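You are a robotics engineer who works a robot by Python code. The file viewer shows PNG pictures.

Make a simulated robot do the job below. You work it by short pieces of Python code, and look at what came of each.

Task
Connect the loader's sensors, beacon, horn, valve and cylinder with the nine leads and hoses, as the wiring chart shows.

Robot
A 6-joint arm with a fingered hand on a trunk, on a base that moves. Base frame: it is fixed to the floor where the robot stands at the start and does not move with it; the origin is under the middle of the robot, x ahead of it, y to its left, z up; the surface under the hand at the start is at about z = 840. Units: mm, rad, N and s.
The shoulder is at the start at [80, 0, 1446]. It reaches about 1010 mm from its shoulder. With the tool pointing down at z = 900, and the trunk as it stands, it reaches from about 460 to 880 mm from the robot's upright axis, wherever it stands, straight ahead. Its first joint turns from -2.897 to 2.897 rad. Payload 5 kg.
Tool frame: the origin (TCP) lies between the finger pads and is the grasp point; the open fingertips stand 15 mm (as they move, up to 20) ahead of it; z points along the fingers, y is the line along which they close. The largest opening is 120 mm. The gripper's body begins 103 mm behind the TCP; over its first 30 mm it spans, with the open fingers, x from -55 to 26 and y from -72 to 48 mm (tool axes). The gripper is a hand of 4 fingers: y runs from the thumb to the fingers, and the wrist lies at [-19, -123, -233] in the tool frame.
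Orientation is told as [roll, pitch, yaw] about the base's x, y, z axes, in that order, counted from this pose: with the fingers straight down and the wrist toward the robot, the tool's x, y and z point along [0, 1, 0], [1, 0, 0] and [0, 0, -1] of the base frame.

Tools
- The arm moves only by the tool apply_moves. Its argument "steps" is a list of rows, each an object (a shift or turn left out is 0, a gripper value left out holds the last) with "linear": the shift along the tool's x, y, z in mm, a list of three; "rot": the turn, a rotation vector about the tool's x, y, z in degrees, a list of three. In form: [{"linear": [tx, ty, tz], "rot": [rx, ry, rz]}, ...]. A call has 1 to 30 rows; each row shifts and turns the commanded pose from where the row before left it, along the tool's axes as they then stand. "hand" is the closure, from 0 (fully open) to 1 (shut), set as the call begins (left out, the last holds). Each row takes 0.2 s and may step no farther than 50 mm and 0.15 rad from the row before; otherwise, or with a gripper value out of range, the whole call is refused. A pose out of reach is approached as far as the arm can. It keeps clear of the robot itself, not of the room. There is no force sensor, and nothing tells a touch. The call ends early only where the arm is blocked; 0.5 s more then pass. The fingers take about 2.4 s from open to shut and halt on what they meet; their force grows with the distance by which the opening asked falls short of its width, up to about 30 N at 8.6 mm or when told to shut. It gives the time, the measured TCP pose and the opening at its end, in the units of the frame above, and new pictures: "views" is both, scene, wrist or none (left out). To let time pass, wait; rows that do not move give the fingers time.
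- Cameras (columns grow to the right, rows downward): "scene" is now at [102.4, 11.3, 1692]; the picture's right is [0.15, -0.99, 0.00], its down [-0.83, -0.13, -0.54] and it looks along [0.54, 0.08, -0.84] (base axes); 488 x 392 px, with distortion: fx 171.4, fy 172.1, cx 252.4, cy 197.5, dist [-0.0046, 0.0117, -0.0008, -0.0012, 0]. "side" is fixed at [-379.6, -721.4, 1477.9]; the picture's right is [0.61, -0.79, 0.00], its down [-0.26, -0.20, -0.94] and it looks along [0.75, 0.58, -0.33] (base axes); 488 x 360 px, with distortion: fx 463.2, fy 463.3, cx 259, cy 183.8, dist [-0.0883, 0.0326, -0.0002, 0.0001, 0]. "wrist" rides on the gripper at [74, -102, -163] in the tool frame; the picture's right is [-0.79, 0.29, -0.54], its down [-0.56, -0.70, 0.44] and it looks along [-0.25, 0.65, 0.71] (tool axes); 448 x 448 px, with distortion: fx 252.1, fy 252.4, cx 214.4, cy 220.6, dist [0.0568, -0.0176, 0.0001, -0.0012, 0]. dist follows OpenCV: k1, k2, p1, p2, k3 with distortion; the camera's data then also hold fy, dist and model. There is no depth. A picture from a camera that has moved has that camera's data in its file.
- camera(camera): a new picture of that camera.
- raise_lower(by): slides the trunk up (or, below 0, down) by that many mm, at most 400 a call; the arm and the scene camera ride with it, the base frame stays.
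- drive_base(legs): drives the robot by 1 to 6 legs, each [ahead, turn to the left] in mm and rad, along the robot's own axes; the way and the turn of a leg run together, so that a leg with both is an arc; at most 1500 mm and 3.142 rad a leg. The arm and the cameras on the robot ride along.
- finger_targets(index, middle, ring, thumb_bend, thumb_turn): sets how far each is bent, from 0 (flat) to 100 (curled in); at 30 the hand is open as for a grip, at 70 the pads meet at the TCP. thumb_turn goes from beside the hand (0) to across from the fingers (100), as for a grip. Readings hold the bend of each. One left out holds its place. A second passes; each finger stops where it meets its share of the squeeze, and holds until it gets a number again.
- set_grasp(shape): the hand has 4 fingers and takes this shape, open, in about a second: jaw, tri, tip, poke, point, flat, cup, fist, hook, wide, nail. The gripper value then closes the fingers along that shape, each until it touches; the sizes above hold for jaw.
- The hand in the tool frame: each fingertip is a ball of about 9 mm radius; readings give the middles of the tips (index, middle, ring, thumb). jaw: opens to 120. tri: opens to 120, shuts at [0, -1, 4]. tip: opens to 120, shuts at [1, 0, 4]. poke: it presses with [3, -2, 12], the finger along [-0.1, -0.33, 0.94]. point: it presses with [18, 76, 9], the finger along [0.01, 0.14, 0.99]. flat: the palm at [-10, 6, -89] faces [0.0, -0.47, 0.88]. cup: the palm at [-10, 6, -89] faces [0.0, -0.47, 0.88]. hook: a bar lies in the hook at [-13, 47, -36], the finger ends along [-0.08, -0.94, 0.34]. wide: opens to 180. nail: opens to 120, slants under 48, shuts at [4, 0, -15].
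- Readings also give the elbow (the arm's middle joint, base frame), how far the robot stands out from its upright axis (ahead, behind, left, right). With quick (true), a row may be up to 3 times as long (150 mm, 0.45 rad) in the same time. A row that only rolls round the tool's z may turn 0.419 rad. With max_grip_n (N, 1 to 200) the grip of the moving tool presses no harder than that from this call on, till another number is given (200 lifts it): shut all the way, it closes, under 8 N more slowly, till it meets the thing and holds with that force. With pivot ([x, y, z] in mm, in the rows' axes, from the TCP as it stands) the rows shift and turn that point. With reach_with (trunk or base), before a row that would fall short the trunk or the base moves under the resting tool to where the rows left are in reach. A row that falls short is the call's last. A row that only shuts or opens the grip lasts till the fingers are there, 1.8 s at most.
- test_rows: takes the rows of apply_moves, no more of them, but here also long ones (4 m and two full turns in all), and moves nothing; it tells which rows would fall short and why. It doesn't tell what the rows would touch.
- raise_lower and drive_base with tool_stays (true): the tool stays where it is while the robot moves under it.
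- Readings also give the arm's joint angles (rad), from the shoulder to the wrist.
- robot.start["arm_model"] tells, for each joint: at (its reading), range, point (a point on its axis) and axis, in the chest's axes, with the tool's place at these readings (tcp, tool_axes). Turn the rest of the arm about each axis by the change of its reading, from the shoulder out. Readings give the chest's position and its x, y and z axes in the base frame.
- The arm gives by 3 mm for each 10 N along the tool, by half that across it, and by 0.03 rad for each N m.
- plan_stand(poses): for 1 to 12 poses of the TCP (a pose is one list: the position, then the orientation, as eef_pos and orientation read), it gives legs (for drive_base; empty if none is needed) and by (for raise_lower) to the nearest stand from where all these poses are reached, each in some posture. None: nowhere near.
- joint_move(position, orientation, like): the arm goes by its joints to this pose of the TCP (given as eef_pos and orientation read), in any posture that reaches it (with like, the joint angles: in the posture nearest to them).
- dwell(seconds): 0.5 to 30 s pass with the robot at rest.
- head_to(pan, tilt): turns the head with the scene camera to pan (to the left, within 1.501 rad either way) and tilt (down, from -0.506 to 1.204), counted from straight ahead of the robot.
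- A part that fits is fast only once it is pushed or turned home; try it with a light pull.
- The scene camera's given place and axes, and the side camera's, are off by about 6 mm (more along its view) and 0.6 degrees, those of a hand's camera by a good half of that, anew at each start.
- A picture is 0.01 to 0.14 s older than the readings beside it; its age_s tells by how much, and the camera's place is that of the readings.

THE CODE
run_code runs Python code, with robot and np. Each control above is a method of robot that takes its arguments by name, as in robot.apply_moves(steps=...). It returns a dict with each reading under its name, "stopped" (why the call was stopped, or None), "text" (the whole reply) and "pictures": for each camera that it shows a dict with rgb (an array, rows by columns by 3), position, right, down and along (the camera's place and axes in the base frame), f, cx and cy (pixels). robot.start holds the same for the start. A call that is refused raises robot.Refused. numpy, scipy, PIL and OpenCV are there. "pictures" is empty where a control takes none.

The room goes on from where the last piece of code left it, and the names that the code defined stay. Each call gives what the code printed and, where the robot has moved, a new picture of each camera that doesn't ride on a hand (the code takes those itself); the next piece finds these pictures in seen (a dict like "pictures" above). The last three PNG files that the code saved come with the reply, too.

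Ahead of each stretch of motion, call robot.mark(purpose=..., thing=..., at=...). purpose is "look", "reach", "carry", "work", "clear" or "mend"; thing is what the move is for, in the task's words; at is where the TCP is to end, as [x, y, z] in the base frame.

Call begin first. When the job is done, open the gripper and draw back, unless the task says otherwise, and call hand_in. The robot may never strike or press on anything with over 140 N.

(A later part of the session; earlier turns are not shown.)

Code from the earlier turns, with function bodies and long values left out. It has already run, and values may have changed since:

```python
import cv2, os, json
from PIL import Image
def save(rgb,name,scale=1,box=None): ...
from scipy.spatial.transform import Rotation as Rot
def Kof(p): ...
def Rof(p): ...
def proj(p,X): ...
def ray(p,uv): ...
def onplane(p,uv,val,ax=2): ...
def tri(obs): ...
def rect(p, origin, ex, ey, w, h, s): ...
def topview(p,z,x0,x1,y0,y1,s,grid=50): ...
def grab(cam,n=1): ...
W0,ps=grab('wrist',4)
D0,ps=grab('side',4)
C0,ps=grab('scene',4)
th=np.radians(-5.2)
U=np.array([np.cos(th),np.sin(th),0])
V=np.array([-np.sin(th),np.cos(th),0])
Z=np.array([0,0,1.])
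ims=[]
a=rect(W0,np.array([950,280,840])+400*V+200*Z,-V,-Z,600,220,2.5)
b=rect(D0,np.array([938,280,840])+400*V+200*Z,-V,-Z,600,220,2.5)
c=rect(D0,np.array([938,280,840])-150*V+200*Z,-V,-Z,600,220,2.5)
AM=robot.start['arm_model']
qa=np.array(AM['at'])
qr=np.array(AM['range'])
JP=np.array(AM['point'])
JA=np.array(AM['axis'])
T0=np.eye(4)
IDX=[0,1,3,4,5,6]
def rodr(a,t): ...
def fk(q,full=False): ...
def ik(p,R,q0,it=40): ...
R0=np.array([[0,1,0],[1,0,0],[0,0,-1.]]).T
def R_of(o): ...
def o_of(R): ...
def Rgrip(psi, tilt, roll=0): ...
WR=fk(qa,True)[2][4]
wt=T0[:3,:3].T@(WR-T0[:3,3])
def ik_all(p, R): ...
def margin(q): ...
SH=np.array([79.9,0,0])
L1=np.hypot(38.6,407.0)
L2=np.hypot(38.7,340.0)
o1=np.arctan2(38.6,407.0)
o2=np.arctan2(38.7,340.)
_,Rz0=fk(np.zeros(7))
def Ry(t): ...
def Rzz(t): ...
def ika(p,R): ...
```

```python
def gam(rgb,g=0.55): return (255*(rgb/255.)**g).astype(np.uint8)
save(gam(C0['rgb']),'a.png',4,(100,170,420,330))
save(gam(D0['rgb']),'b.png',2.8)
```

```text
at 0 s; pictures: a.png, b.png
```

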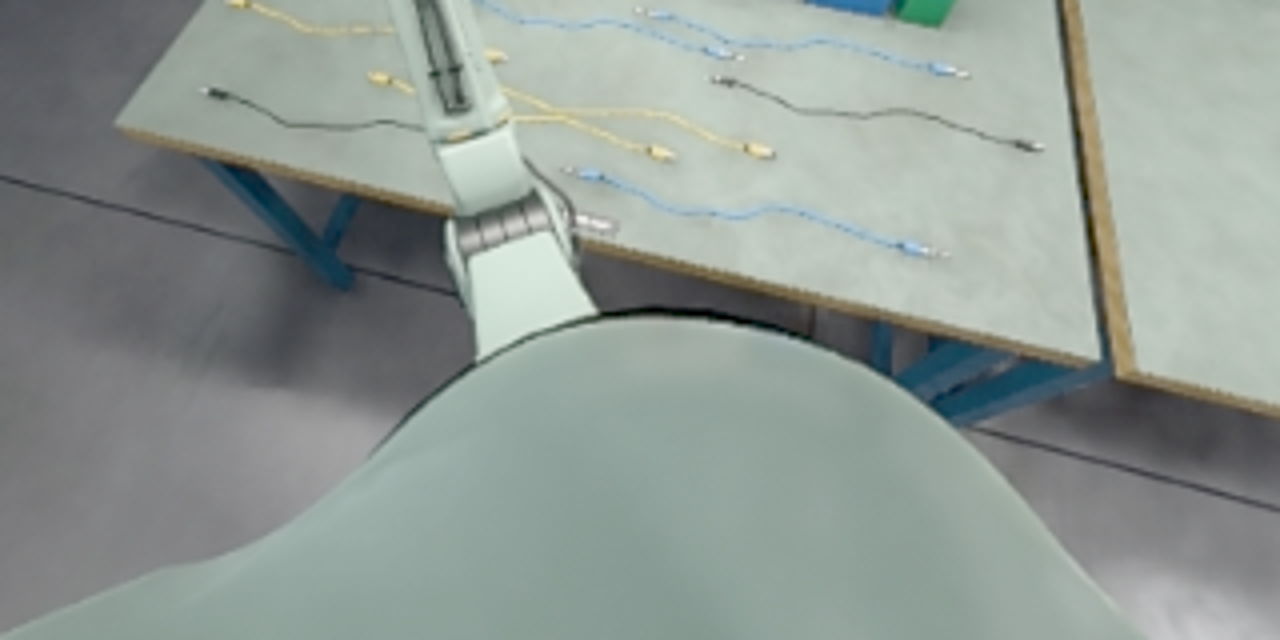

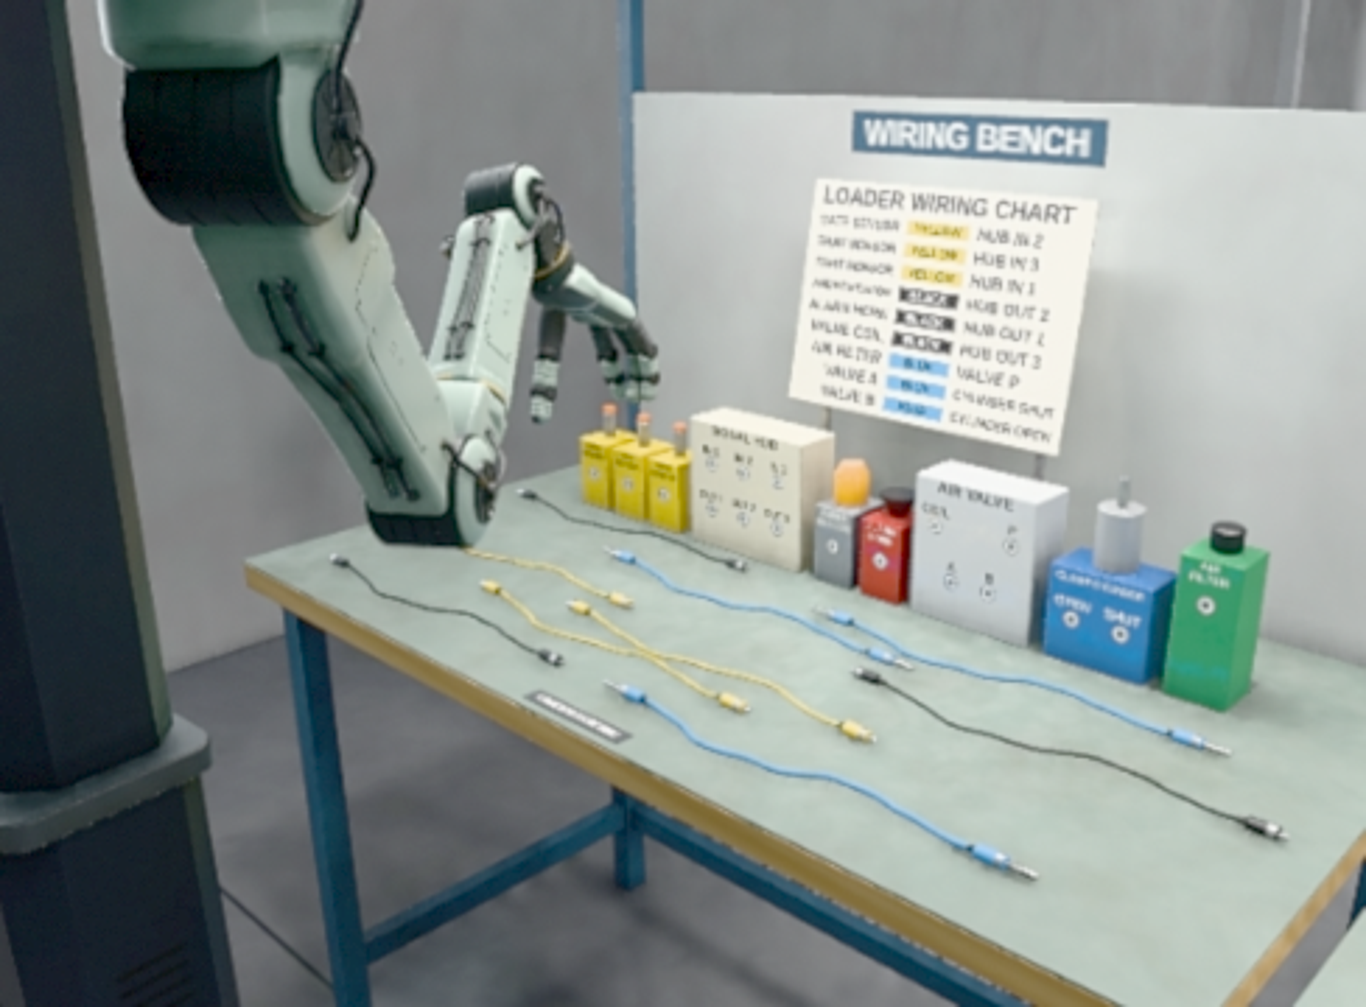

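```python
np.set_printoptions(precision=1)
for uv in [(186.2,241.8),(188.3,240.5),(183.5,241.5)]: print('foot',onplane(C0,uv,0))
O=np.array([950.,280,840])
def B2W(u,v,z): return O+u*U+v*V+z*Z
def W2B(X): X=np.array(X)-O; return np.array([X@U,X@V,X@Z]).T
def onU(p,uv,u):
    o,d=ray(p,uv); return o+d*(u-(o-O)@U)/(d@U)
for uv in [(325/2.8,640/2.8),(370/2.8,1000/2.8)]: print('leg edge',onU(D0,uv,-440),onU(D0,uv,-410))
print('right leg',[onplane(C0,uv,z) for uv,z in [((100+930/4,170+338/4),750),((100+895/4,170+375/4),400)]])
SV=dict(GATE=(302,51),TRAY=(227,51),PART=(152,51),OUT1=(57.6,51),OUT2=(-2,51),OUT3=(-62,51),IN1=(57.6,116),IN2=(-2,116),IN3=(-62,116),BEACON=(-154,51),HORN=(-229,51),COIL=(-306,116),A=(-332,51),B=(-384,51),P=(-410,116),OPEN=(-492,51),SHUT=(-552,51),FILTER=(-641,111))
PL=dict(B1l=(837,388,85),B1r=(779,-48,-95),B2l=(845,42,85),B2r=(798,-393,-95),B3l=(538,108,85),B3r=(495,-328,-95),K1l=(947,685,85),K1r=(907,255,-95),K2l=(587,680,85),K2r=(551,246,-95),K3l=(729,-65,85),K3r=(680,-502,-95),Y1l=(765,730,85),Y1r=(721,295,-95),Y2l=(653,450,85),Y2r=(612,-120,-95),Y3l=(675,316,85),Y3r=(590,18,-95))
def solve(p,R,st):
    bx,by,bh,H=st; Rb=rodr(Z,bh)
    s=ika(Rb.T@(np.array(p)-np.array([bx,by,H])),Rb.T@R)
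    if not s: return None,-1,None
    q=s[0]; el=fk(q,True)[2][2]
    return q,margin(q),el
def okH(poses,bx,by,bh=0,mm=0.05):
    out=[]
    for H in range(1300,1561,20):
        g=True
        for p,R in poses:
            q,m,el=solve(p,R,(bx,by,bh,H))
            if q is None or m<mm or el[2]+H<950 or el[0]<50 or q[3]<0.4: g=False;break
        if g: out.append(H)
    return (out[0],out[-1]) if out else None
for tilt in [30]:
  for bx,by in [(0,0),(200,0),(300,0),(350,0),(330,280),(360,320),(200,300)]:
    print('stand',bx,by)
    print('  ',{k:okH([(np.array([x,y,z]),Rgrip(ps,tilt)) for z in (850,875)],bx,by) for k,(x,y,ps) in PL.items()})
    print('  ',{k:okH([(B2W(u,v,z),Rgrip(-5.2,tilt)) for u in (-20,-80)],bx,by) for k,(v,z) in SV.items()})
```

```text
foot [561.5 756.3   0. ]
foot [577.6 740.2   0. ]
foot [560.4 784.3   0. ]
leg edge [544.1 674.7 741.8] [579.  727.5 713.9]
leg edge [544.  673.5 139.1] [578.9 726.2  88.5]
right leg [array([ 410.5, -379.5,  750. ]), array([ 448.7, -455.9,  400. ])]
stand 0 0
   {'B1l': (1300, 1340), 'B1r': None, 'B2l': (1300, 1420), 'B2r': None, 'B3l': (1360, 1560), 'B3r': None, 'K1l': None, 'K1r': None, 'K2l': (1300, 1360), 'K2r': None, 'K3l': (1300, 1540), 'K3r': None, 'Y1l': None, 'Y1r': None, 'Y2l': (1300, 1540), 'Y2r': None, 'Y3l': (1340, 1560), 'Y3r': None}
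   {'GATE': None, 'TRAY': None, 'PART': None, 'OUT1': None, 'OUT2': None, 'OUT3': None, 'IN1': None, 'IN2': None, 'IN3': None, 'BEACON': None, 'HORN': None, 'COIL': (1300, 1380), 'A': (1300, 1320), 'B': (1300, 1340), 'P': (1300, 1420), 'OPEN': (1300, 1360), 'SHUT': (1300, 1360), 'FILTER': (1300, 1380)}
stand 200 0
   {'B1l': (1340, 1560), 'B1r': None, 'B2l': (1360, 1560), 'B2r': None, 'B3l': None, 'B3r': (1520, 1560), 'K1l': None, 'K1r': None, 'K2l': (1300, 1500), 'K2r': None, 'K3l': (1360, 1560), 'K3r': (1340, 1400), 'Y1l': None, 'Y1r': None, 'Y2l': (1360, 1560), 'Y2r': None, 'Y3l': (1360, 1560), 'Y3r': None}
   {'GATE': None, 'TRAY': None, 'PART': None, 'OUT1': (1300, 1300), 'OUT2': (1300, 1400), 'OUT3': (1320, 1480), 'IN1': (1340, 1360), 'IN2': (1380, 1460), 'IN3': (1380, 1540), 'BEACON': (1300, 1540), 'HORN': (1340, 1560), 'COIL': (1320, 1560), 'A': (1340, 1560), 'B': (1360, 1560), 'P': (1340, 1560), 'OPEN': (1360, 1560), 'SHUT': (1360, 1560), 'FILTER': (1320, 1560)}
stand 300 0
   {'B1l': (1360, 1560), 'B1r': None, 'B2l': (1360, 1560), 'B2r': (1440, 1440), 'B3l': None, 'B3r': (1460, 1560), 'K1l': None, 'K1r': None, 'K2l': (1300, 1520), 'K2r': None, 'K3l': None, 'K3r': (1380, 1500), 'Y1l': (1300, 1380), 'Y1r': None, 'Y2l': (1360, 1560), 'Y2r': None, 'Y3l': None, 'Y3r': None}
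   {'GATE': None, 'TRAY': None, 'PART': None, 'OUT1': (1400, 1460), 'OUT2': (1420, 1520), 'OUT3': (1420, 1560), 'IN1': (1460, 1520), 'IN2': (1480, 1560), 'IN3': (1480, 1560), 'BEACON': (1380, 1560), 'HORN': (1360, 1560), 'COIL': (1360, 1560), 'A': (1360, 1560), 'B': (1360, 1560), 'P': (1360, 1560), 'OPEN': (1360, 1560), 'SHUT': (1360, 1560), 'FILTER': (1360, 1560)}
stand 350 0
   {'B1l': (1360, 1560), 'B1r': None, 'B2l': None, 'B2r': (1460, 1480), 'B3l': (1560, 1560), 'B3r': None, 'K1l': (1300, 1340), 'K1r': None, 'K2l': (1300, 1520), 'K2r': None, 'K3l': None, 'K3r': (1380, 1540), 'Y1l': (1300, 1420), 'Y1r': None, 'Y2l': (1360, 1560), 'Y2r': None, 'Y3l': None, 'Y3r': None}
   {'GATE': None, 'TRAY': None, 'PART': None, 'OUT1': (1440, 1500), 'OUT2': (1460, 1560), 'OUT3': (1460, 1560), 'IN1': (1500, 1560), 'IN2': (1520, 1560), 'IN3': (1520, 1560), 'BEACON': (1420, 1560), 'HORN': (1380, 1560), 'COIL': (1380, 1560), 'A': (1360, 1400), 'B': (1360, 1360), 'P': (1360, 1400), 'OPEN': None, 'SHUT': (1360, 1400), 'FILTER': (1360, 1560)}
stand 330 280
   {'B1l': None, 'B1r': None, 'B2l': (1340, 1560), 'B2r': None, 'B3l': (1520, 1560), 'B3r': (1320, 1560), 'K1l': (1340, 1560), 'K1r': None, 'K2l': (1360, 1560), 'K2r': None, 'K3l': (1340, 1560), 'K3r': None, 'Y1l': (1360, 1560), 'Y1r': None, 'Y2l': None, 'Y2r': (1460, 1560), 'Y3l': None, 'Y3r': None}
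   {'GATE': (1420, 1500), 'TRAY': (1420, 1560), 'PART': (1400, 1560), 'OUT1': (1360, 1560), 'OUT2': (1360, 1560), 'OUT3': (1360, 1560), 'IN1': (1420, 1560), 'IN2': (1380, 1560), 'IN3': (1360, 1560), 'BEACON': (1360, 1560), 'HORN': (1360, 1560), 'COIL': (1360, 1560), 'A': (1360, 1560), 'B': (1360, 1560), 'P': (1340, 1560), 'OPEN': (1340, 1560), 'SHUT': (1320, 1560), 'FILTER': (1300, 1560)}
stand 360 320
   {'B1l': None, 'B1r': (1480, 1500), 'B2l': (1340, 1560), 'B2r': None, 'B3l': (1540, 1560), 'B3r': (1300, 1520), 'K1l': (1360, 1560), 'K1r': None, 'K2l': (1360, 1560), 'K2r': None, 'K3l': (1360, 1560), 'K3r': None, 'Y1l': (1360, 1560), 'Y1r': None, 'Y2l': None, 'Y2r': (1420, 1560), 'Y3l': None, 'Y3r': (1520, 1560)}
   {'GATE': (1440, 1560), 'TRAY': (1440, 1560), 'PART': (1400, 1560), 'OUT1': (1360, 1560), 'OUT2': (1360, 1560), 'OUT3': (1360, 1560), 'IN1': (1400, 1560), 'IN2': (1360, 1560), 'IN3': (1360, 1480), 'BEACON': (1360, 1380), 'HORN': (1360, 1560), 'COIL': (1360, 1560), 'A': (1360, 1560), 'B': (1360, 1560), 'P': (1340, 1560), 'OPEN': (1340, 1560), 'SHUT': (1320, 1560), 'FILTER': (1300, 1540)}
stand 200 300
   {'B1l': (1360, 1560), 'B1r': None, 'B2l': (1300, 1520), 'B2r': None, 'B3l': (1380, 1560), 'B3r': (1300, 1460), 'K1l': (1300, 1480), 'K1r': None, 'K2l': (1360, 1560), 'K2r': None, 'K3l': (1300, 1500), 'K3r': None, 'Y1l': (1340, 1560), 'Y1r': None, 'Y2l': None, 'Y2r': (1460, 1520), 'Y3l': None, 'Y3r': None}
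   {'GATE': (1300, 1340), 'TRAY': (1300, 1440), 'PART': (1300, 1520), 'OUT1': (1320, 1560), 'OUT2': (1340, 1560), 'OUT3': (1340, 1560), 'IN1': (1300, 1560), 'IN2': (1320, 1560), 'IN3': (1320, 1560), 'BEACON': (1340, 1560), 'HORN': (1340, 1560), 'COIL': (1320, 1560), 'A': (1340, 1560), 'B': (1320, 1560), 'P': (1300, 1560), 'OPEN': (1300, 1500), 'SHUT': (1300, 1440), 'FILTER': (1300, 1380)}
at 0 s; pictures: none, as the robot has not moved
```

```python
robot.mark(purpose='reach',thing='blue hose, left plug',at=[845,42,850])
r=robot.set_grasp(shape='tip'); print(r['text'])
D1,_=grab('side',3); W1,_=grab('wrist',2)
save(gam(D1['rgb'],0.7),'a.png',8,(160,50,260,170))
save(gam(W1['rgb'],0.7),'b.png',2)
```

```text
t: 0.9
eef_pos: [656.0, 282.9, 1114.8]
orientation: [0.0, 0.001, 0.001]
opening: 116.2
shape: tip
bend: [32.0, 90.0, 94.0, 30.0, 97.0]
fingertips: [[-0.5, 64.0, 5.0], [-11.9, -4.1, -49.9], [-33.2, -7.8, -63.1], [0.4, -70.3, 2.1]]
joint angles: [-0.525, 0.597, 0.0, 1.778, -0.314, -1.787, 0.363]
elbow: [306.2, 131.9, 1131.9]
trunk travel left (down, up): [-725.0, 115.0]
robot x, y, heading: [0.1, 5.8, -0.001]
stands out: [733.0, 296.0, 373.0, 338.0]
chest position: [-0.9, -0.8, 1446.2]
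chest axes: [[1.0, 0.0, 0.0], [0.0, 1.0, -0.0001], [0.0, 0.0001, 1.0]]
head pan, tilt: [0.152, 0.995]
at 1 s; pictures: scene, side, a.png, b.png
```

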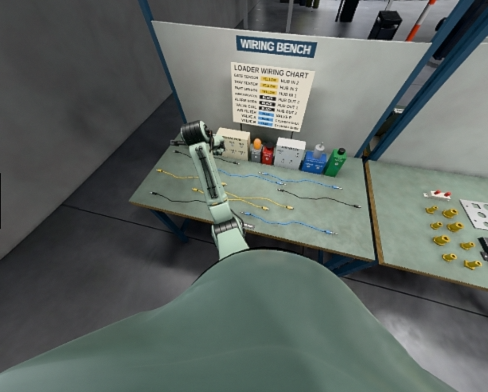

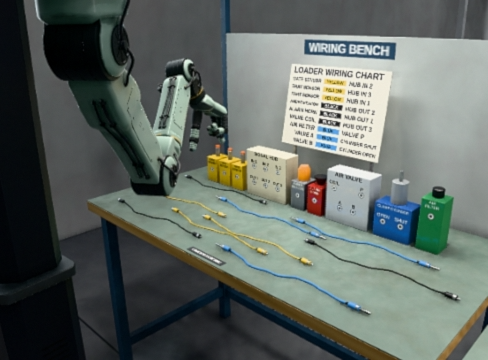

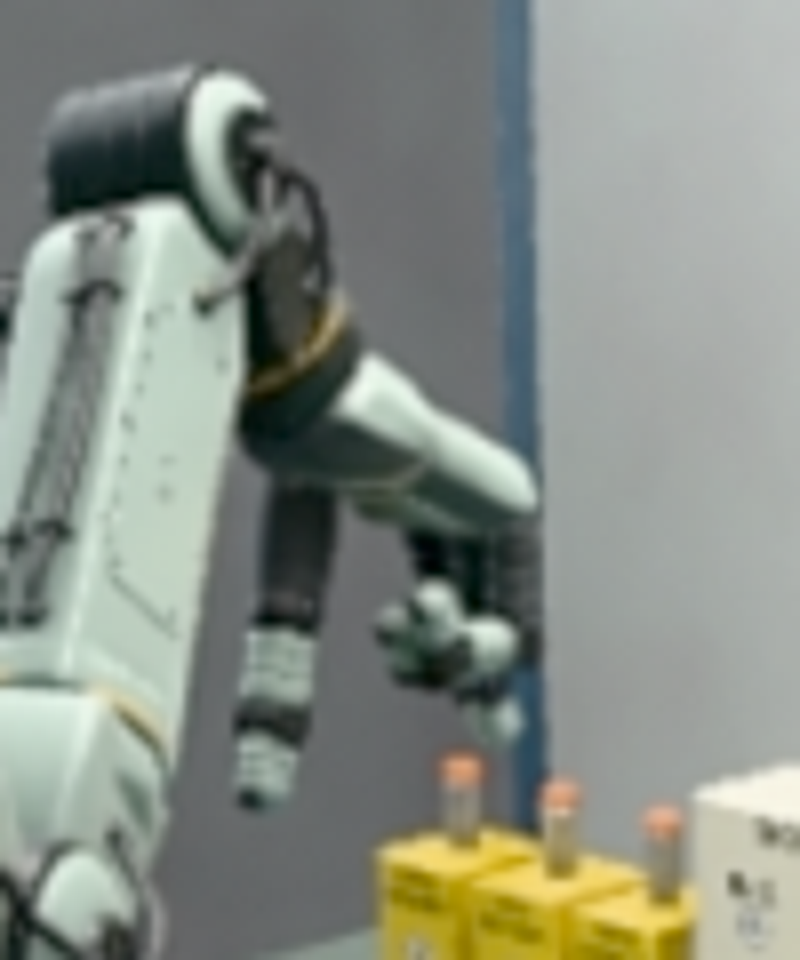

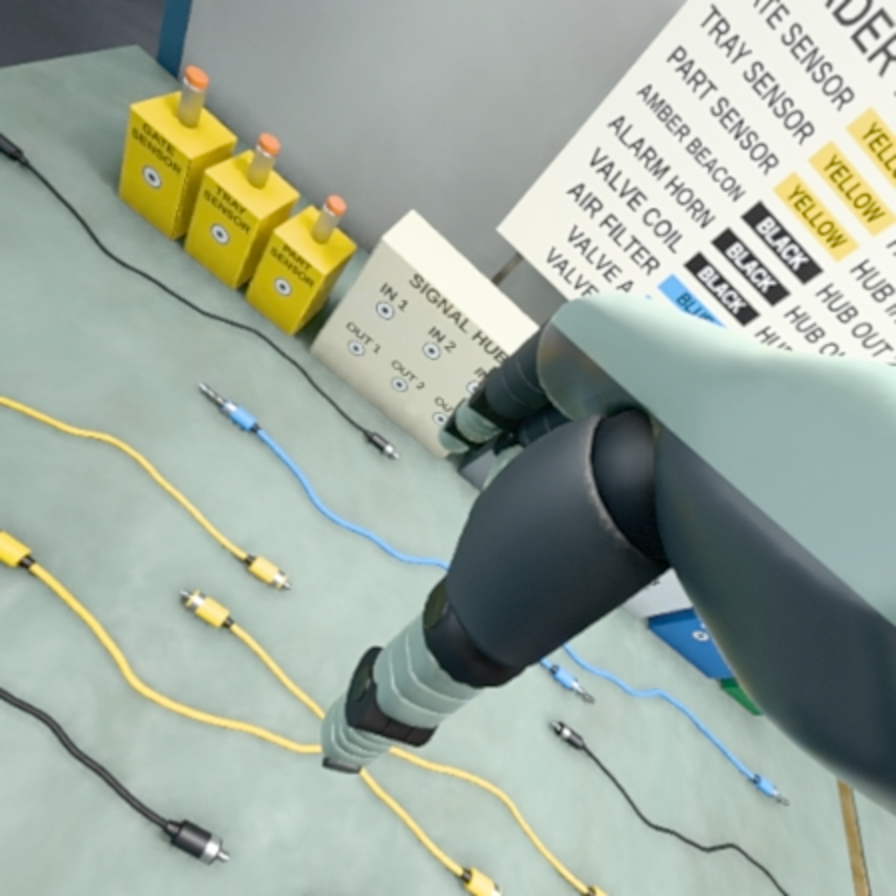

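```python
def pose(r): return np.array(r['eef_pos'],float),R_of(r['orientation'])
p,R=pose(r)
tips=np.array(r['fingertips'])
q=proj(D1,p+tips@R.T); print((q+0.5-[160,50])*8)
im=rect(D1,p+R@np.array([-35,-110,-180]),R[:,1],R[:,2],220,220,4.5).copy()
for t in range(-100,101,20):
    cv2.line(im,(int((t+110)*4.5),0),(int((t+110)*4.5),990),(255,255,0),1); cv2.putText(im,str(t),(int((t+110)*4.5),12),0,0.45,(255,0,0),1)
for t in range(-180,41,20):
    cv2.line(im,(0,int((t+180)*4.5)),(990,int((t+180)*4.5)),(255,255,0),1); cv2.putText(im,str(t),(0,int((t+180)*4.5)),0,0.45,(255,0,0),1)
for t in tips:
    uv=proj(D1,p+R@t)[0]; o,d=ray(D1,uv); ot=R.T@(o-p); dt=R.T@d; X=ot+dt*(-35-ot[0])/dt[0]
    cv2.circle(im,(int((X[1]+110)*4.5),int((X[2]+180)*4.5)),40,(255,0,0),1)
print(dt)
Image.fromarray(gam(im,0.7)).save('a.png')
save(gam(seen['scene']['rgb'],0.7),'b.png',10,(165,110,240,170))
```

```text
[[496.  723.3]
 [397.6 624.3]
 [430.1 599.5]
 [260.1 782.6]]
[0.7 0.7 0.3]
at 1 s; pictures: a.png, b.png
```

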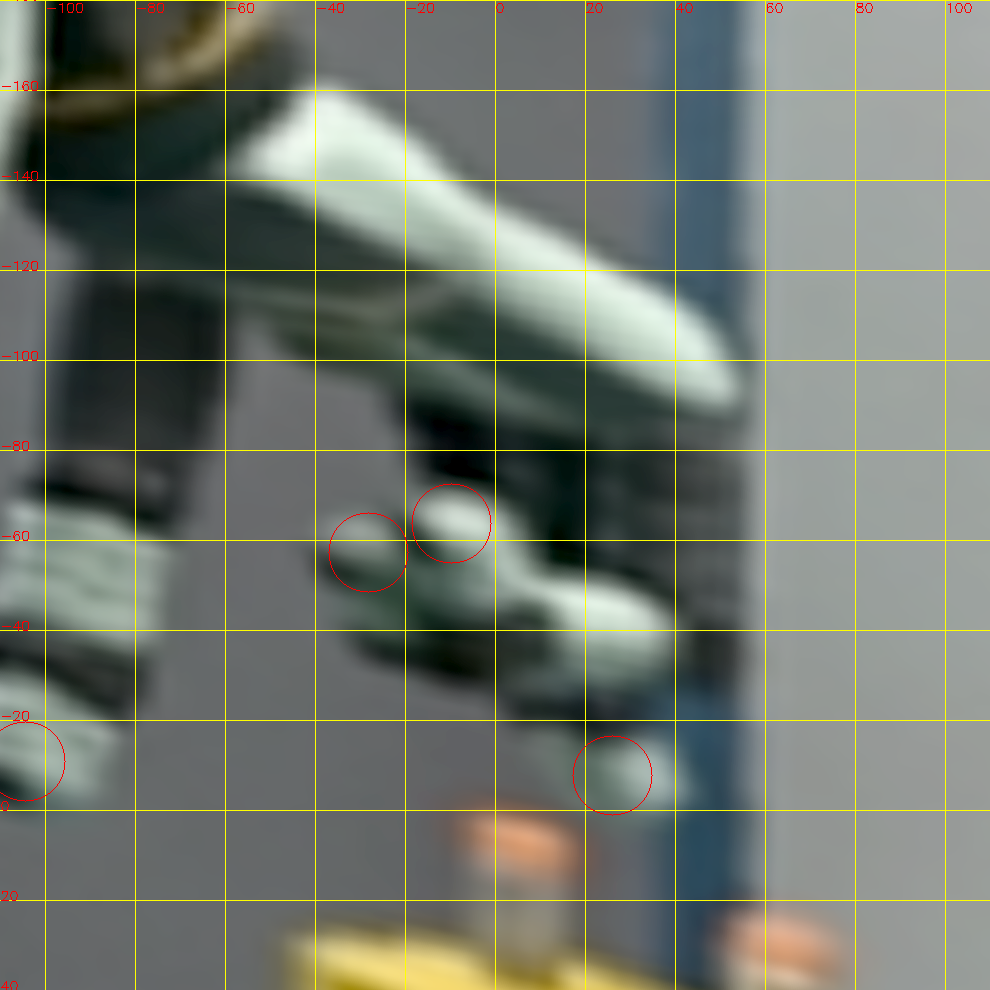

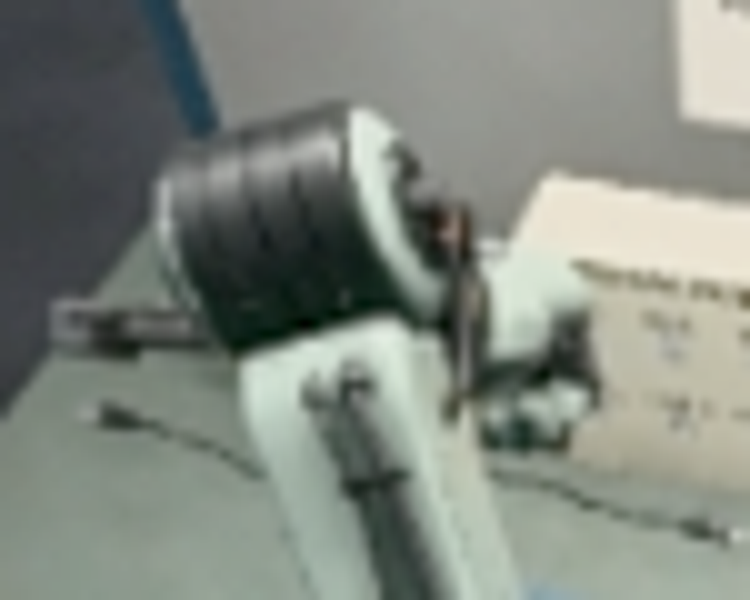

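```python
def Rg(psi,tilt,mir=False,roll=0):
    # psi: where the plug points. mir: the plug's pin is on the tool's -x side
    a=np.array([np.cos(np.radians(psi)),np.sin(np.radians(psi)),0])
    R=Rgrip(psi+180,-tilt) if mir else Rgrip(psi,tilt)
    return rodr(a,np.radians(roll))@R
for bx,by in [(130,0),(200,0),(200,330),(100,330)]:
    print('stand',bx,by)
    print('  ',{k:okH([(np.array([x,y,z]),Rg(ps,35,ps<0)) for z in (850,900)],bx,by) for k,(x,y,ps) in PL.items()})
    print('  N',{k:okH([(B2W(u,v,z),Rg(-5.2,35)) for u in (-20,-80)],bx,by) for k,(v,z) in SV.items()})
    for roll in [0,-20]:
        print('  M',roll,{k:okH([(B2W(u,v,z),Rg(-5.2,35,True,roll)) for u in (-20,-80)],bx,by) for k,(v,z) in SV.items()})
print(Rg(0,35,True,0)@wt,Rg(0,35,True,-20)@wt)
```

```text
stand 130 0
   {'B1l': (1300, 1520), 'B1r': (1340, 1560), 'B2l': (1320, 1560), 'B2r': (1300, 1560), 'B3l': None, 'B3r': None, 'K1l': None, 'K1r': (1300, 1300), 'K2l': (1300, 1480), 'K2r': (1420, 1560), 'K3l': (1360, 1560), 'K3r': (1320, 1560), 'Y1l': None, 'Y1r': (1300, 1520), 'Y2l': (1360, 1560), 'Y2r': None, 'Y3l': (1360, 1560), 'Y3r': (1360, 1560)}
  N {'GATE': None, 'TRAY': None, 'PART': None, 'OUT1': None, 'OUT2': None, 'OUT3': (1300, 1380), 'IN1': None, 'IN2': (1300, 1340), 'IN3': (1300, 1440), 'BEACON': (1300, 1460), 'HORN': (1300, 1520), 'COIL': (1300, 1560), 'A': (1320, 1560), 'B': (1340, 1560), 'P': (1320, 1560), 'OPEN': (1340, 1560), 'SHUT': (1340, 1560), 'FILTER': (1300, 1560)}
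  M 0 {'GATE': None, 'TRAY': None, 'PART': (1300, 1380), 'OUT1': (1300, 1480), 'OUT2': (1300, 1500), 'OUT3': (1300, 1540), 'IN1': (1300, 1540), 'IN2': (1300, 1560), 'IN3': (1300, 1560), 'BEACON': (1320, 1560), 'HORN': (1320, 1560), 'COIL': (1300, 1560), 'A': (1300, 1540), 'B': (1300, 1540), 'P': (1300, 1560), 'OPEN': (1300, 1480), 'SHUT': (1300, 1440), 'FILTER': (1300, 1380)}
  M -20 {'GATE': None, 'TRAY': None, 'PART': None, 'OUT1': (1300, 1440), 'OUT2': (1300, 1480), 'OUT3': (1300, 1520), 'IN1': (1300, 1500), 'IN2': (1300, 1560), 'IN3': (1300, 1560), 'BEACON': (1300, 1560), 'HORN': (1300, 1560), 'COIL': (1300, 1560), 'A': (1300, 1560), 'B': (1300, 1560), 'P': (1300, 1560), 'OPEN': (1300, 1560), 'SHUT': (1300, 1520), 'FILTER': (1300, 1500)}
stand 200 0
   {'B1l': (1340, 1560), 'B1r': (1360, 1560), 'B2l': (1360, 1560), 'B2r': (1340, 1560), 'B3l': None, 'B3r': None, 'K1l': None, 'K1r': (1300, 1420), 'K2l': (1300, 1500), 'K2r': (1480, 1560), 'K3l': (1360, 1560), 'K3r': (1340, 1560), 'Y1l': (1300, 1320), 'Y1r': (1320, 1560), 'Y2l': (1360, 1560), 'Y2r': None, 'Y3l': (1360, 1560), 'Y3r': None}
  N {'GATE': None, 'TRAY': None, 'PART': None, 'OUT1': (1300, 1320), 'OUT2': (1300, 1420), 'OUT3': (1300, 1480), 'IN1': (1320, 1380), 'IN2': (1340, 1480), 'IN3': (1340, 1540), 'BEACON': (1320, 1560), 'HORN': (1340, 1560), 'COIL': (1340, 1560), 'A': (1360, 1560), 'B': (1360, 1560), 'P': (1340, 1560), 'OPEN': (1360, 1560), 'SHUT': (1360, 1560), 'FILTER': (1340, 1560)}
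  M 0 {'GATE': None, 'TRAY': (1300, 1420), 'PART': (1300, 1500), 'OUT1': (1300, 1560), 'OUT2': (1320, 1560), 'OUT3': (1340, 1560), 'IN1': (1300, 1560), 'IN2': (1300, 1560), 'IN3': (1320, 1560), 'BEACON': (1340, 1560), 'HORN': (1340, 1560), 'COIL': (1320, 1560), 'A': (1340, 1560), 'B': (1340, 1560), 'P': (1300, 1560), 'OPEN': (1300, 1560), 'SHUT': (1300, 1520), 'FILTER': (1320, 1500)}
  M -20 {'GATE': None, 'TRAY': (1300, 1300), 'PART': (1300, 1440), 'OUT1': (1300, 1540), 'OUT2': (1300, 1560), 'OUT3': (1320, 1560), 'IN1': (1300, 1560), 'IN2': (1300, 1560), 'IN3': (1300, 1560), 'BEACON': (1340, 1560), 'HORN': (1340, 1560), 'COIL': (1320, 1560), 'A': (1340, 1560), 'B': (1340, 1560), 'P': (1320, 1560), 'OPEN': (1320, 1560), 'SHUT': (1300, 1560), 'FILTER': (1320, 1560)}
stand 200 330
   {'B1l': (1360, 1560), 'B1r': (1340, 1560), 'B2l': (1300, 1460), 'B2r': None, 'B3l': (1420, 1560), 'B3r': (1300, 1560), 'K1l': (1300, 1500), 'K1r': (1320, 1560), 'K2l': None, 'K2r': None, 'K3l': (1300, 1440), 'K3r': None, 'Y1l': (1360, 1560), 'Y1r': (1360, 1560), 'Y2l': None, 'Y2r': (1360, 1560), 'Y3l': (1360, 1560), 'Y3r': None}
  N {'GATE': (1300, 1400), 'TRAY': (1300, 1480), 'PART': (1320, 1540), 'OUT1': (1340, 1560), 'OUT2': (1340, 1560), 'OUT3': (1340, 1560), 'IN1': (1320, 1560), 'IN2': (1320, 1560), 'IN3': (1340, 1560), 'BEACON': (1360, 1560), 'HORN': (1340, 1560), 'COIL': (1320, 1560), 'A': (1340, 1560), 'B': (1320, 1560), 'P': (1300, 1560), 'OPEN': (1300, 1480), 'SHUT': (1300, 1420), 'FILTER': (1300, 1340)}
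  M 0 {'GATE': (1320, 1560), 'TRAY': (1320, 1560), 'PART': (1340, 1560), 'OUT1': (1340, 1560), 'OUT2': (1320, 1560), 'OUT3': (1320, 1560), 'IN1': (1320, 1560), 'IN2': (1300, 1560), 'IN3': (1300, 1560), 'BEACON': (1300, 1540), 'HORN': (1300, 1480), 'COIL': (1300, 1460), 'A': (1300, 1360), 'B': None, 'P': None, 'OPEN': None, 'SHUT': None, 'FILTER': None}
  M -20 {'GATE': (1300, 1560), 'TRAY': (1300, 1560), 'PART': (1320, 1560), 'OUT1': (1320, 1560), 'OUT2': (1320, 1560), 'OUT3': (1320, 1560), 'IN1': (1300, 1560), 'IN2': (1300, 1560), 'IN3': (1300, 1560), 'BEACON': (1300, 1560), 'HORN': (1300, 1560), 'COIL': (1300, 1560), 'A': (1300, 1480), 'B': (1300, 1420), 'P': (1300, 1460), 'OPEN': None, 'SHUT': None, 'FILTER': None}
stand 100 330
   {'B1l': (1320, 1540), 'B1r': (1300, 1560), 'B2l': (1300, 1340), 'B2r': None, 'B3l': (1360, 1560), 'B3r': (1300, 1520), 'K1l': (1300, 1360), 'K1r': (1300, 1460), 'K2l': (1360, 1560), 'K2r': None, 'K3l': (1300, 1340), 'K3r': None, 'Y1l': (1320, 1560), 'Y1r': (1360, 1560), 'Y2l': (1360, 1560), 'Y2r': (1340, 1560), 'Y3l': (1360, 1560), 'Y3r': (1360, 1560)}
  N {'GATE': None, 'TRAY': (1300, 1300), 'PART': (1300, 1400), 'OUT1': (1300, 1460), 'OUT2': (1300, 1480), 'OUT3': (1300, 1500), 'IN1': (1300, 1520), 'IN2': (1300, 1540), 'IN3': (1300, 1560), 'BEACON': (1300, 1500), 'HORN': (1300, 1500), 'COIL': (1300, 1540), 'A': (1300, 1460), 'B': (1300, 1440), 'P': (1300, 1480), 'OPEN': (1300, 1340), 'SHUT': None, 'FILTER': None}
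  M 0 {'GATE': (1300, 1420), 'TRAY': (1300, 1460), 'PART': (1300, 1480), 'OUT1': (1300, 1480), 'OUT2': (1300, 1460), 'OUT3': (1300, 1440), 'IN1': (1300, 1540), 'IN2': (1300, 1540), 'IN3': (1300, 1500), 'BEACON': (1300, 1380), 'HORN': (1300, 1300), 'COIL': None, 'A': None, 'B': None, 'P': None, 'OPEN': None, 'SHUT': None, 'FILTER': None}
  M -20 {'GATE': (1300, 1400), 'TRAY': (1300, 1460), 'PART': (1300, 1480), 'OUT1': (1300, 1500), 'OUT2': (1300, 1500), 'OUT3': (1300, 1500), 'IN1': (1300, 1560), 'IN2': (1300, 1560), 'IN3': (1300, 1560), 'BEACON': (1300, 1460), 'HORN': (1300, 1420), 'COIL': (1300, 1400), 'A': None, 'B': None, 'P': None, 'OPEN': None, 'SHUT': None, 'FILTER': None}
[-117.7 -122.9  202. ] [-117.7  -46.4  231.8]
at 1 s; pictures: none, as the robot has not moved
```

```python
from scipy.interpolate import PchipInterpolator
import pickle
ST={'r':r}; LOG=[]
def upd(r,cmd=None):
    ST['r']=r; ST['cmd']=cmd if cmd is not None else pose(r)
    if r.get('stopped'): print('STOPPED:',r['stopped']); ST['cmd']=pose(r)
    return r
upd(r)
def stand():
    r=ST['r']; c=r['chest position']; ax=r['chest axes'][0]; return (c[0],c[1],np.arctan2(ax[1],ax[0]),c[2])
HS=np.array([[0,19,5,9],[3,31,-12,10],[6,42,-38,11],[12,42,-85,15],[0,-19,3,9],[2,-36,-22,11],[4,-48,-50,13],[5,-50,-100,22],[-36,28,-38,11],[-13,33,-33,11],[-34,3,-48,10],[-45,35,-95,15],[-40,-40,-135,20],[10,-40,-135,20],[74,-102,-163,30],[-19,-81,-177,45]],float)
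# boxes: v0,v1,height (faces at u=0, depth 80)
BOX=[(272,332,150),(197,257,150),(122,182,150),(-100,96,173),(-184,-124,150),(-259,-199,140),(-440,-276,173),(-584,-460,185),(-676,-606,185)]
TZ=840.
def clear(p,R):
    c=W2B(p+HS[:,:3]@R.T); d=c[:,2]+840-TZ-HS[:,3]; db=np.full(len(c),1e3)
    for v0,v1,h in BOX:
        e=np.c_[np.maximum(np.maximum(-c[:,0],c[:,0]-80),0),np.maximum(np.maximum(v0-c[:,1],c[:,1]-v1),0),np.maximum(c[:,2]-h,0)]
        db=np.minimum(db,np.linalg.norm(e,axis=1)-HS[:,3])
    db=np.minimum(db,np.where((c[:,2]>190)&(c[:,1]<160)&(c[:,1]>-420),70-c[:,0]-HS[:,3],125-c[:,0]-HS[:,3]))
    return d.min(),db.min()
def path(wps,v=42,w=0.135,start=None,ease=2.5):
    p0,Ra=start if start is not None else ST['cmd']
    P=[p0]+[np.array(a,float) for a,b in wps]; Rs=[Ra]+[b for a,b in wps]
    s=[0]
    for i in range(1,len(P)):
        s.append(s[-1]+max(np.linalg.norm(P[i]-P[i-1])/v,Rot.from_matrix(Rs[i]@Rs[i-1].T).magnitude()/w,1e-3))
    s=np.array(s); f=PchipInterpolator(s,np.array(P)) ; ss=np.linspace(0,s[-1],400)
    from scipy.spatial.transform import Slerp
    RR=Slerp(s,Rot.from_matrix(np.array(Rs)))(ss); PP=f(ss)
    d=np.maximum(np.linalg.norm(np.diff(PP,axis=0),axis=1)/v,(RR[1:]*RR[:-1].inv()).magnitude()/w); cs=np.r_[0,np.cumsum(d+1e-9)]
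    n=1
    while True:
        k=np.arange(n); sp=np.minimum(1,np.minimum((k+1)/ease,(n-k)/(ease+1)))
        if sp.sum()>=cs[-1]: break
        n+=1
    tt=np.interp(np.cumsum(sp)/sp.sum()*cs[-1],cs,ss); tt[-1]=s[-1]
    sl=Slerp(s,Rot.from_matrix(np.array(Rs)))
    return [(f(t),sl(t).as_matrix()) for t in tt]
def check(ps,st=None,show=True):
    st=st or stand(); out=[]
    for p,R in ps:
        q,m,el=solve(p,R,st); t,b=clear(p,R)
        out.append((m,t,b)+((el[0],el[2]+st[3],q[3]) if q is not None else (0,0,0)))
    o=np.array(out)
    if show: print('rows %d margin %.2f table %.1f boxes %.1f elbow x %.0f z %.0f q3 %.2f'%((len(ps),)+tuple(o.min(0))))
    return o
def rows_of(ps,start=None):
    p0,Ra=start if start is not None else ST['cmd']; rows=[]
    for p,R in ps:
        rows.append({'linear':(Ra.T@(p-p0)).tolist(),'rot':np.degrees(Rot.from_matrix(Ra.T@R).as_rotvec()).tolist()}); p0,Ra=p,R
    return rows
def run(ps,**kw):
    for i in range(0,len(ps),30):
        ch=ps[i:i+30]
        r=robot.apply_moves(steps=rows_of(ch),**kw); upd(r,ch[-1])
        if r['stopped']: print(r['text']); break
    p,R=pose(r); pc,Rc=ps[-1]
    print('t %.1f pos'%r['t'],p,'err',p-pc,'rot err deg',np.degrees(Rot.from_matrix(R@Rc.T).as_rotvec()),'open',r['opening'],'H',r['chest position'][2],'tips',r['fingertips'][0],r['fingertips'][3])
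    return r
PICS=[]
def snap(n=2):
    p,_=grab('wrist',n); p['tcp'],p['Rt']=pose(ST['r']); p['tips']=np.array(ST['r']['fingertips']); p['id']=len(PICS); PICS.append(p); return p
snap(3)
robot.mark(purpose='reach',thing='blue hose, left plug',at=[806,283,1115])
r=upd(robot.drive_base(legs=[[150,0]])); print(r['text'])
w=snap(); save(w['rgb'],'w.png',2.2)
```

```text
t: 2.7
eef_pos: [808.3, 280.0, 1114.7]
orientation: [0.0, 0.002, -0.001]
opening: 116.2
shape: tip
bend: [32.0, 93.0, 95.0, 30.0, 97.0]
fingertips: [[-0.5, 64.0, 5.0], [-12.0, -4.5, -55.4], [-33.2, -7.7, -64.8], [0.4, -70.3, 2.1]]
joint angles: [-0.525, 0.597, 0.0, 1.778, -0.314, -1.785, 0.363]
elbow: [454.6, 127.2, 1130.9]
trunk travel left (down, up): [-725.0, 115.0]
robot x, y, heading: [151.5, 3.2, -0.007]
stands out: [735.0, 296.0, 373.0, 338.0]
chest position: [149.9, 0.6, 1446.3]
chest axes: [[1.0, -0.0021, -0.0016], [0.0021, 1.0, -0.0002], [0.0016, 0.0002, 1.0]]
head pan, tilt: [0.152, 0.995]
at 3 s; pictures: scene, side, w.png
```

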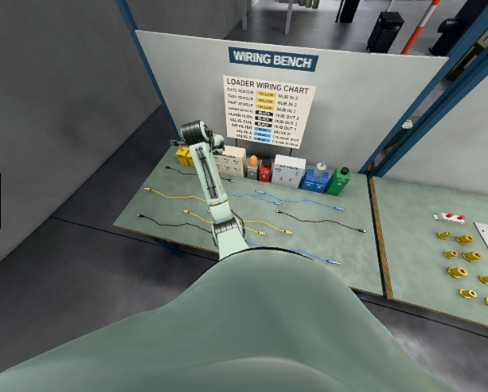

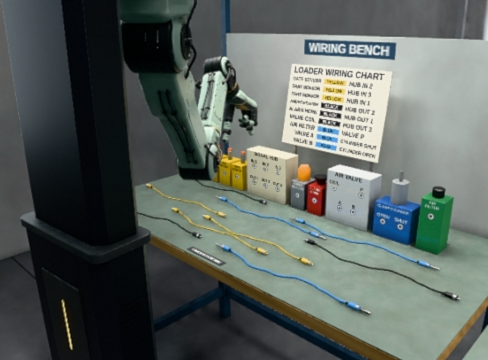

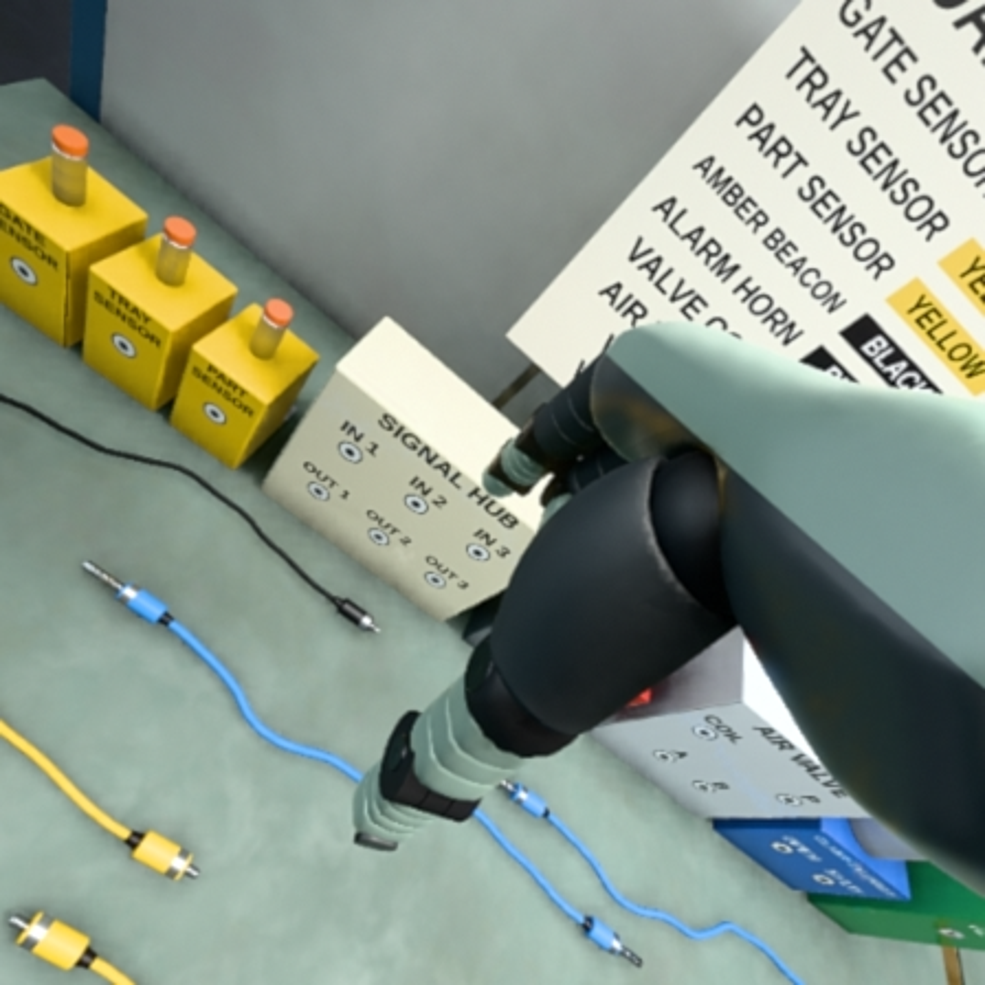

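```python
PIN=np.array([0,0,4.])
def tcp_for(X,R): return np.array(X,float)-R@PIN
Rn=Rg(85,35)
ps=path([(tcp_for([832,60,960],Rg(87,29)),Rg(87,29)),(tcp_for([843,40,895],Rn),Rn)])
check(ps)
robot.mark(purpose='reach',thing='blue hose, left plug',at=[845,40,850])
r=run(ps,hand=0.68)
w=snap(); save(w['rgb'],'w.png',2.4)
print(r['text'])
```

```text
rows 11 margin 0.23 table 45.2 boxes 27.7 elbow x 222 z 1064 q3 1.45
t 5.4 pos [840.9  41.2 897. ] err [-1.9  3.5 -1.3] rot err deg [ 0.   0.1 -0. ] open 37.4 H 1446.0 tips [1.2, 26.8, 3.9] [0.3, -28.7, 3.2]
t: 5.4
eef_pos: [840.9, 41.2, 897.0]
orientation: [0.611, 0.001, -0.088]
opening: 37.4
shape: tip
bend: [57.0, 93.0, 95.0, 57.0, 100.0]
fingertips: [[1.2, 26.8, 3.9], [-11.5, -4.0, -55.5], [-33.2, -7.7, -64.8], [0.3, -28.7, 3.2]]
joint angles: [0.201, 0.271, 0.0, 1.454, 0.621, -1.119, -0.005]
elbow: [370.9, -30.1, 1066.8]
joints allow a turn about the tool's z of: [2.269, -1.222]
trunk travel left (down, up): [-725.0, 115.0]
robot x, y, heading: [151.4, 3.2, -0.007]
stands out: [751.0, 296.0, 338.0, 338.0]
chest position: [147.9, -0.3, 1446.0]
chest axes: [[1.0, -0.0021, 0.0], [0.0021, 1.0, -0.0002], [0.0, 0.0002, 1.0]]
head pan, tilt: [0.152, 0.995]
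at 5 s; pictures: scene, side, w.png
```

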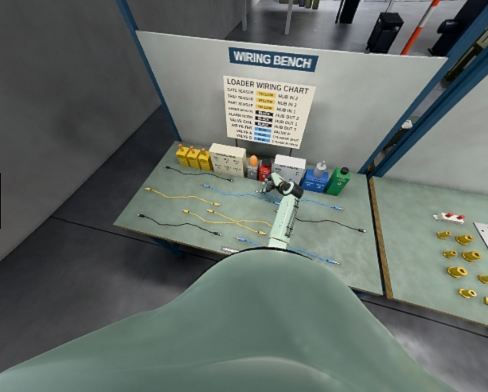

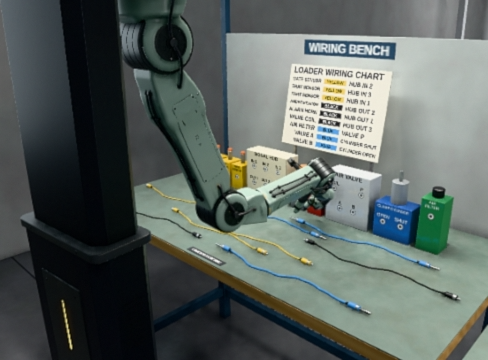

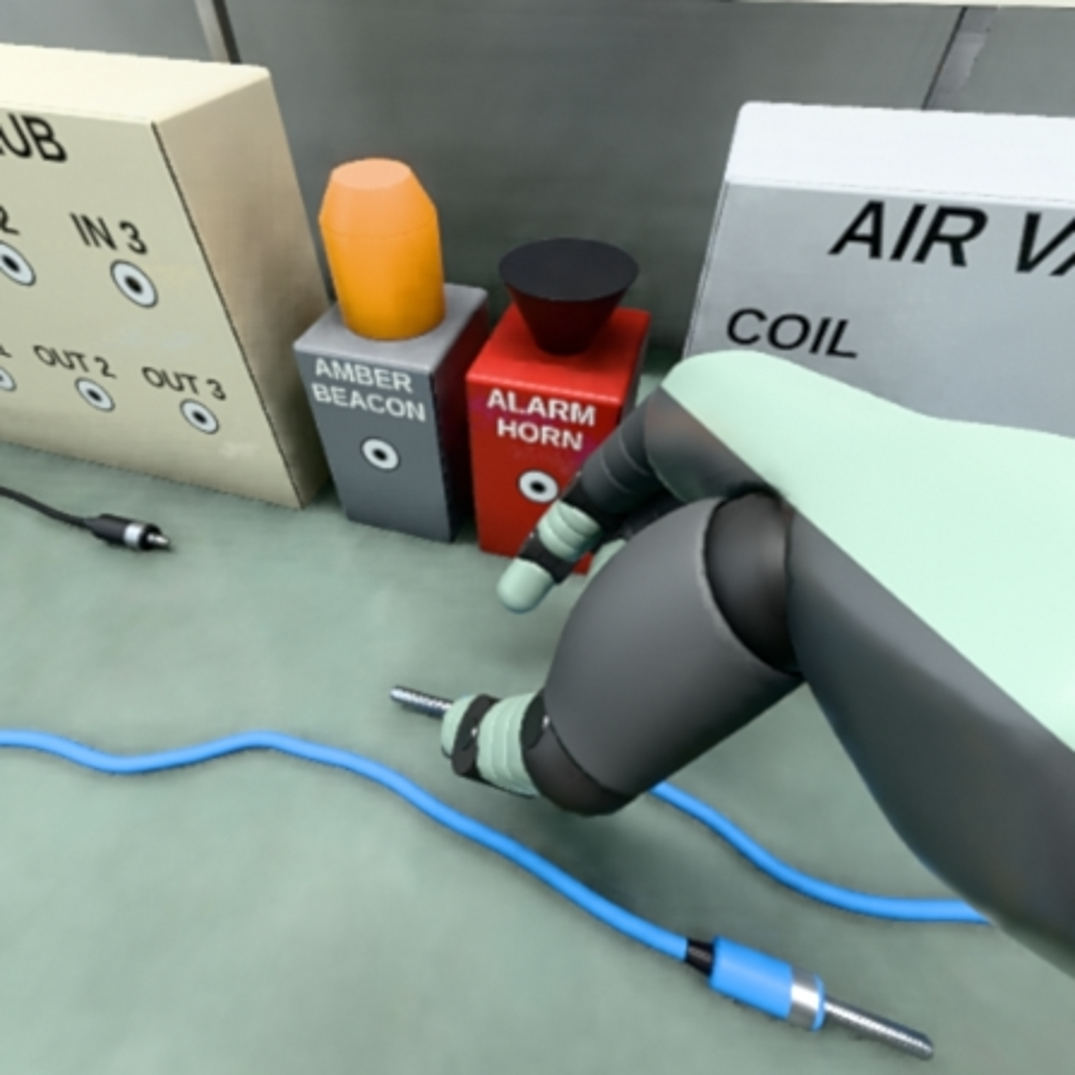

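```python
ST['cmd']=pose(ST['r'])
w=PICS[2]
ims=[rect(w,B2W(0,SV[k][0]+20,SV[k][1]+20),-V,-Z,40,40,8) for k in ['IN3','OUT3','BEACON','HORN']]
a=np.hstack(ims)
b=rect(w,np.array([779,-55,848])+60*V+22*U,-V,-U,128,44,10)
c=np.array(Image.fromarray(w['rgb'][170:340,150:310]).resize((640,680),Image.BICUBIC))
for t in w['tips'][[0,3]]:
    X=w['tcp']+w['Rt']@t; uv=proj(w,X)[0]; d=np.linalg.norm(X-w['position']); cv2.circle(c,tuple(((uv+0.5-[150,170])*4).astype(int).tolist()),int(9/d*252*4),(255,0,0),1)
for X in [[-23,0,21],[-38,0,31],[23,0,21],[38,0,31],[0,0,4]]:
    uv=proj(w,w['tcp']+w['Rt']@X)[0]; cv2.circle(c,tuple(((uv+0.5-[150,170])*4).astype(int).tolist()),3,(255,255,0),-1)
Image.fromarray(np.vstack([a,b])).save('a.png'); Image.fromarray(c).save('b.png')
for p in PICS:
    print(p['Rt'].T@(p['position']-p['tcp']),np.round(Rof(p)@p['Rt'],4).tolist())
```

```text
[  72.9 -101.4 -163.5] [[-0.7896, 0.2858, -0.5431], [-0.5592, -0.6997, 0.4447], [-0.2528, 0.6548, 0.7122]]
[  74.2 -104.7 -162.2] [[-0.7899, 0.2872, -0.5419], [-0.5587, -0.7015, 0.4425], [-0.253, 0.6523, 0.7145]]
[  73.2 -101.9 -163.2] [[-0.7877, 0.2896, -0.5437], [-0.5616, -0.7004, 0.4405], [-0.2532, 0.6524, 0.7143]]
at 5 s; pictures: a.png, b.png
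```

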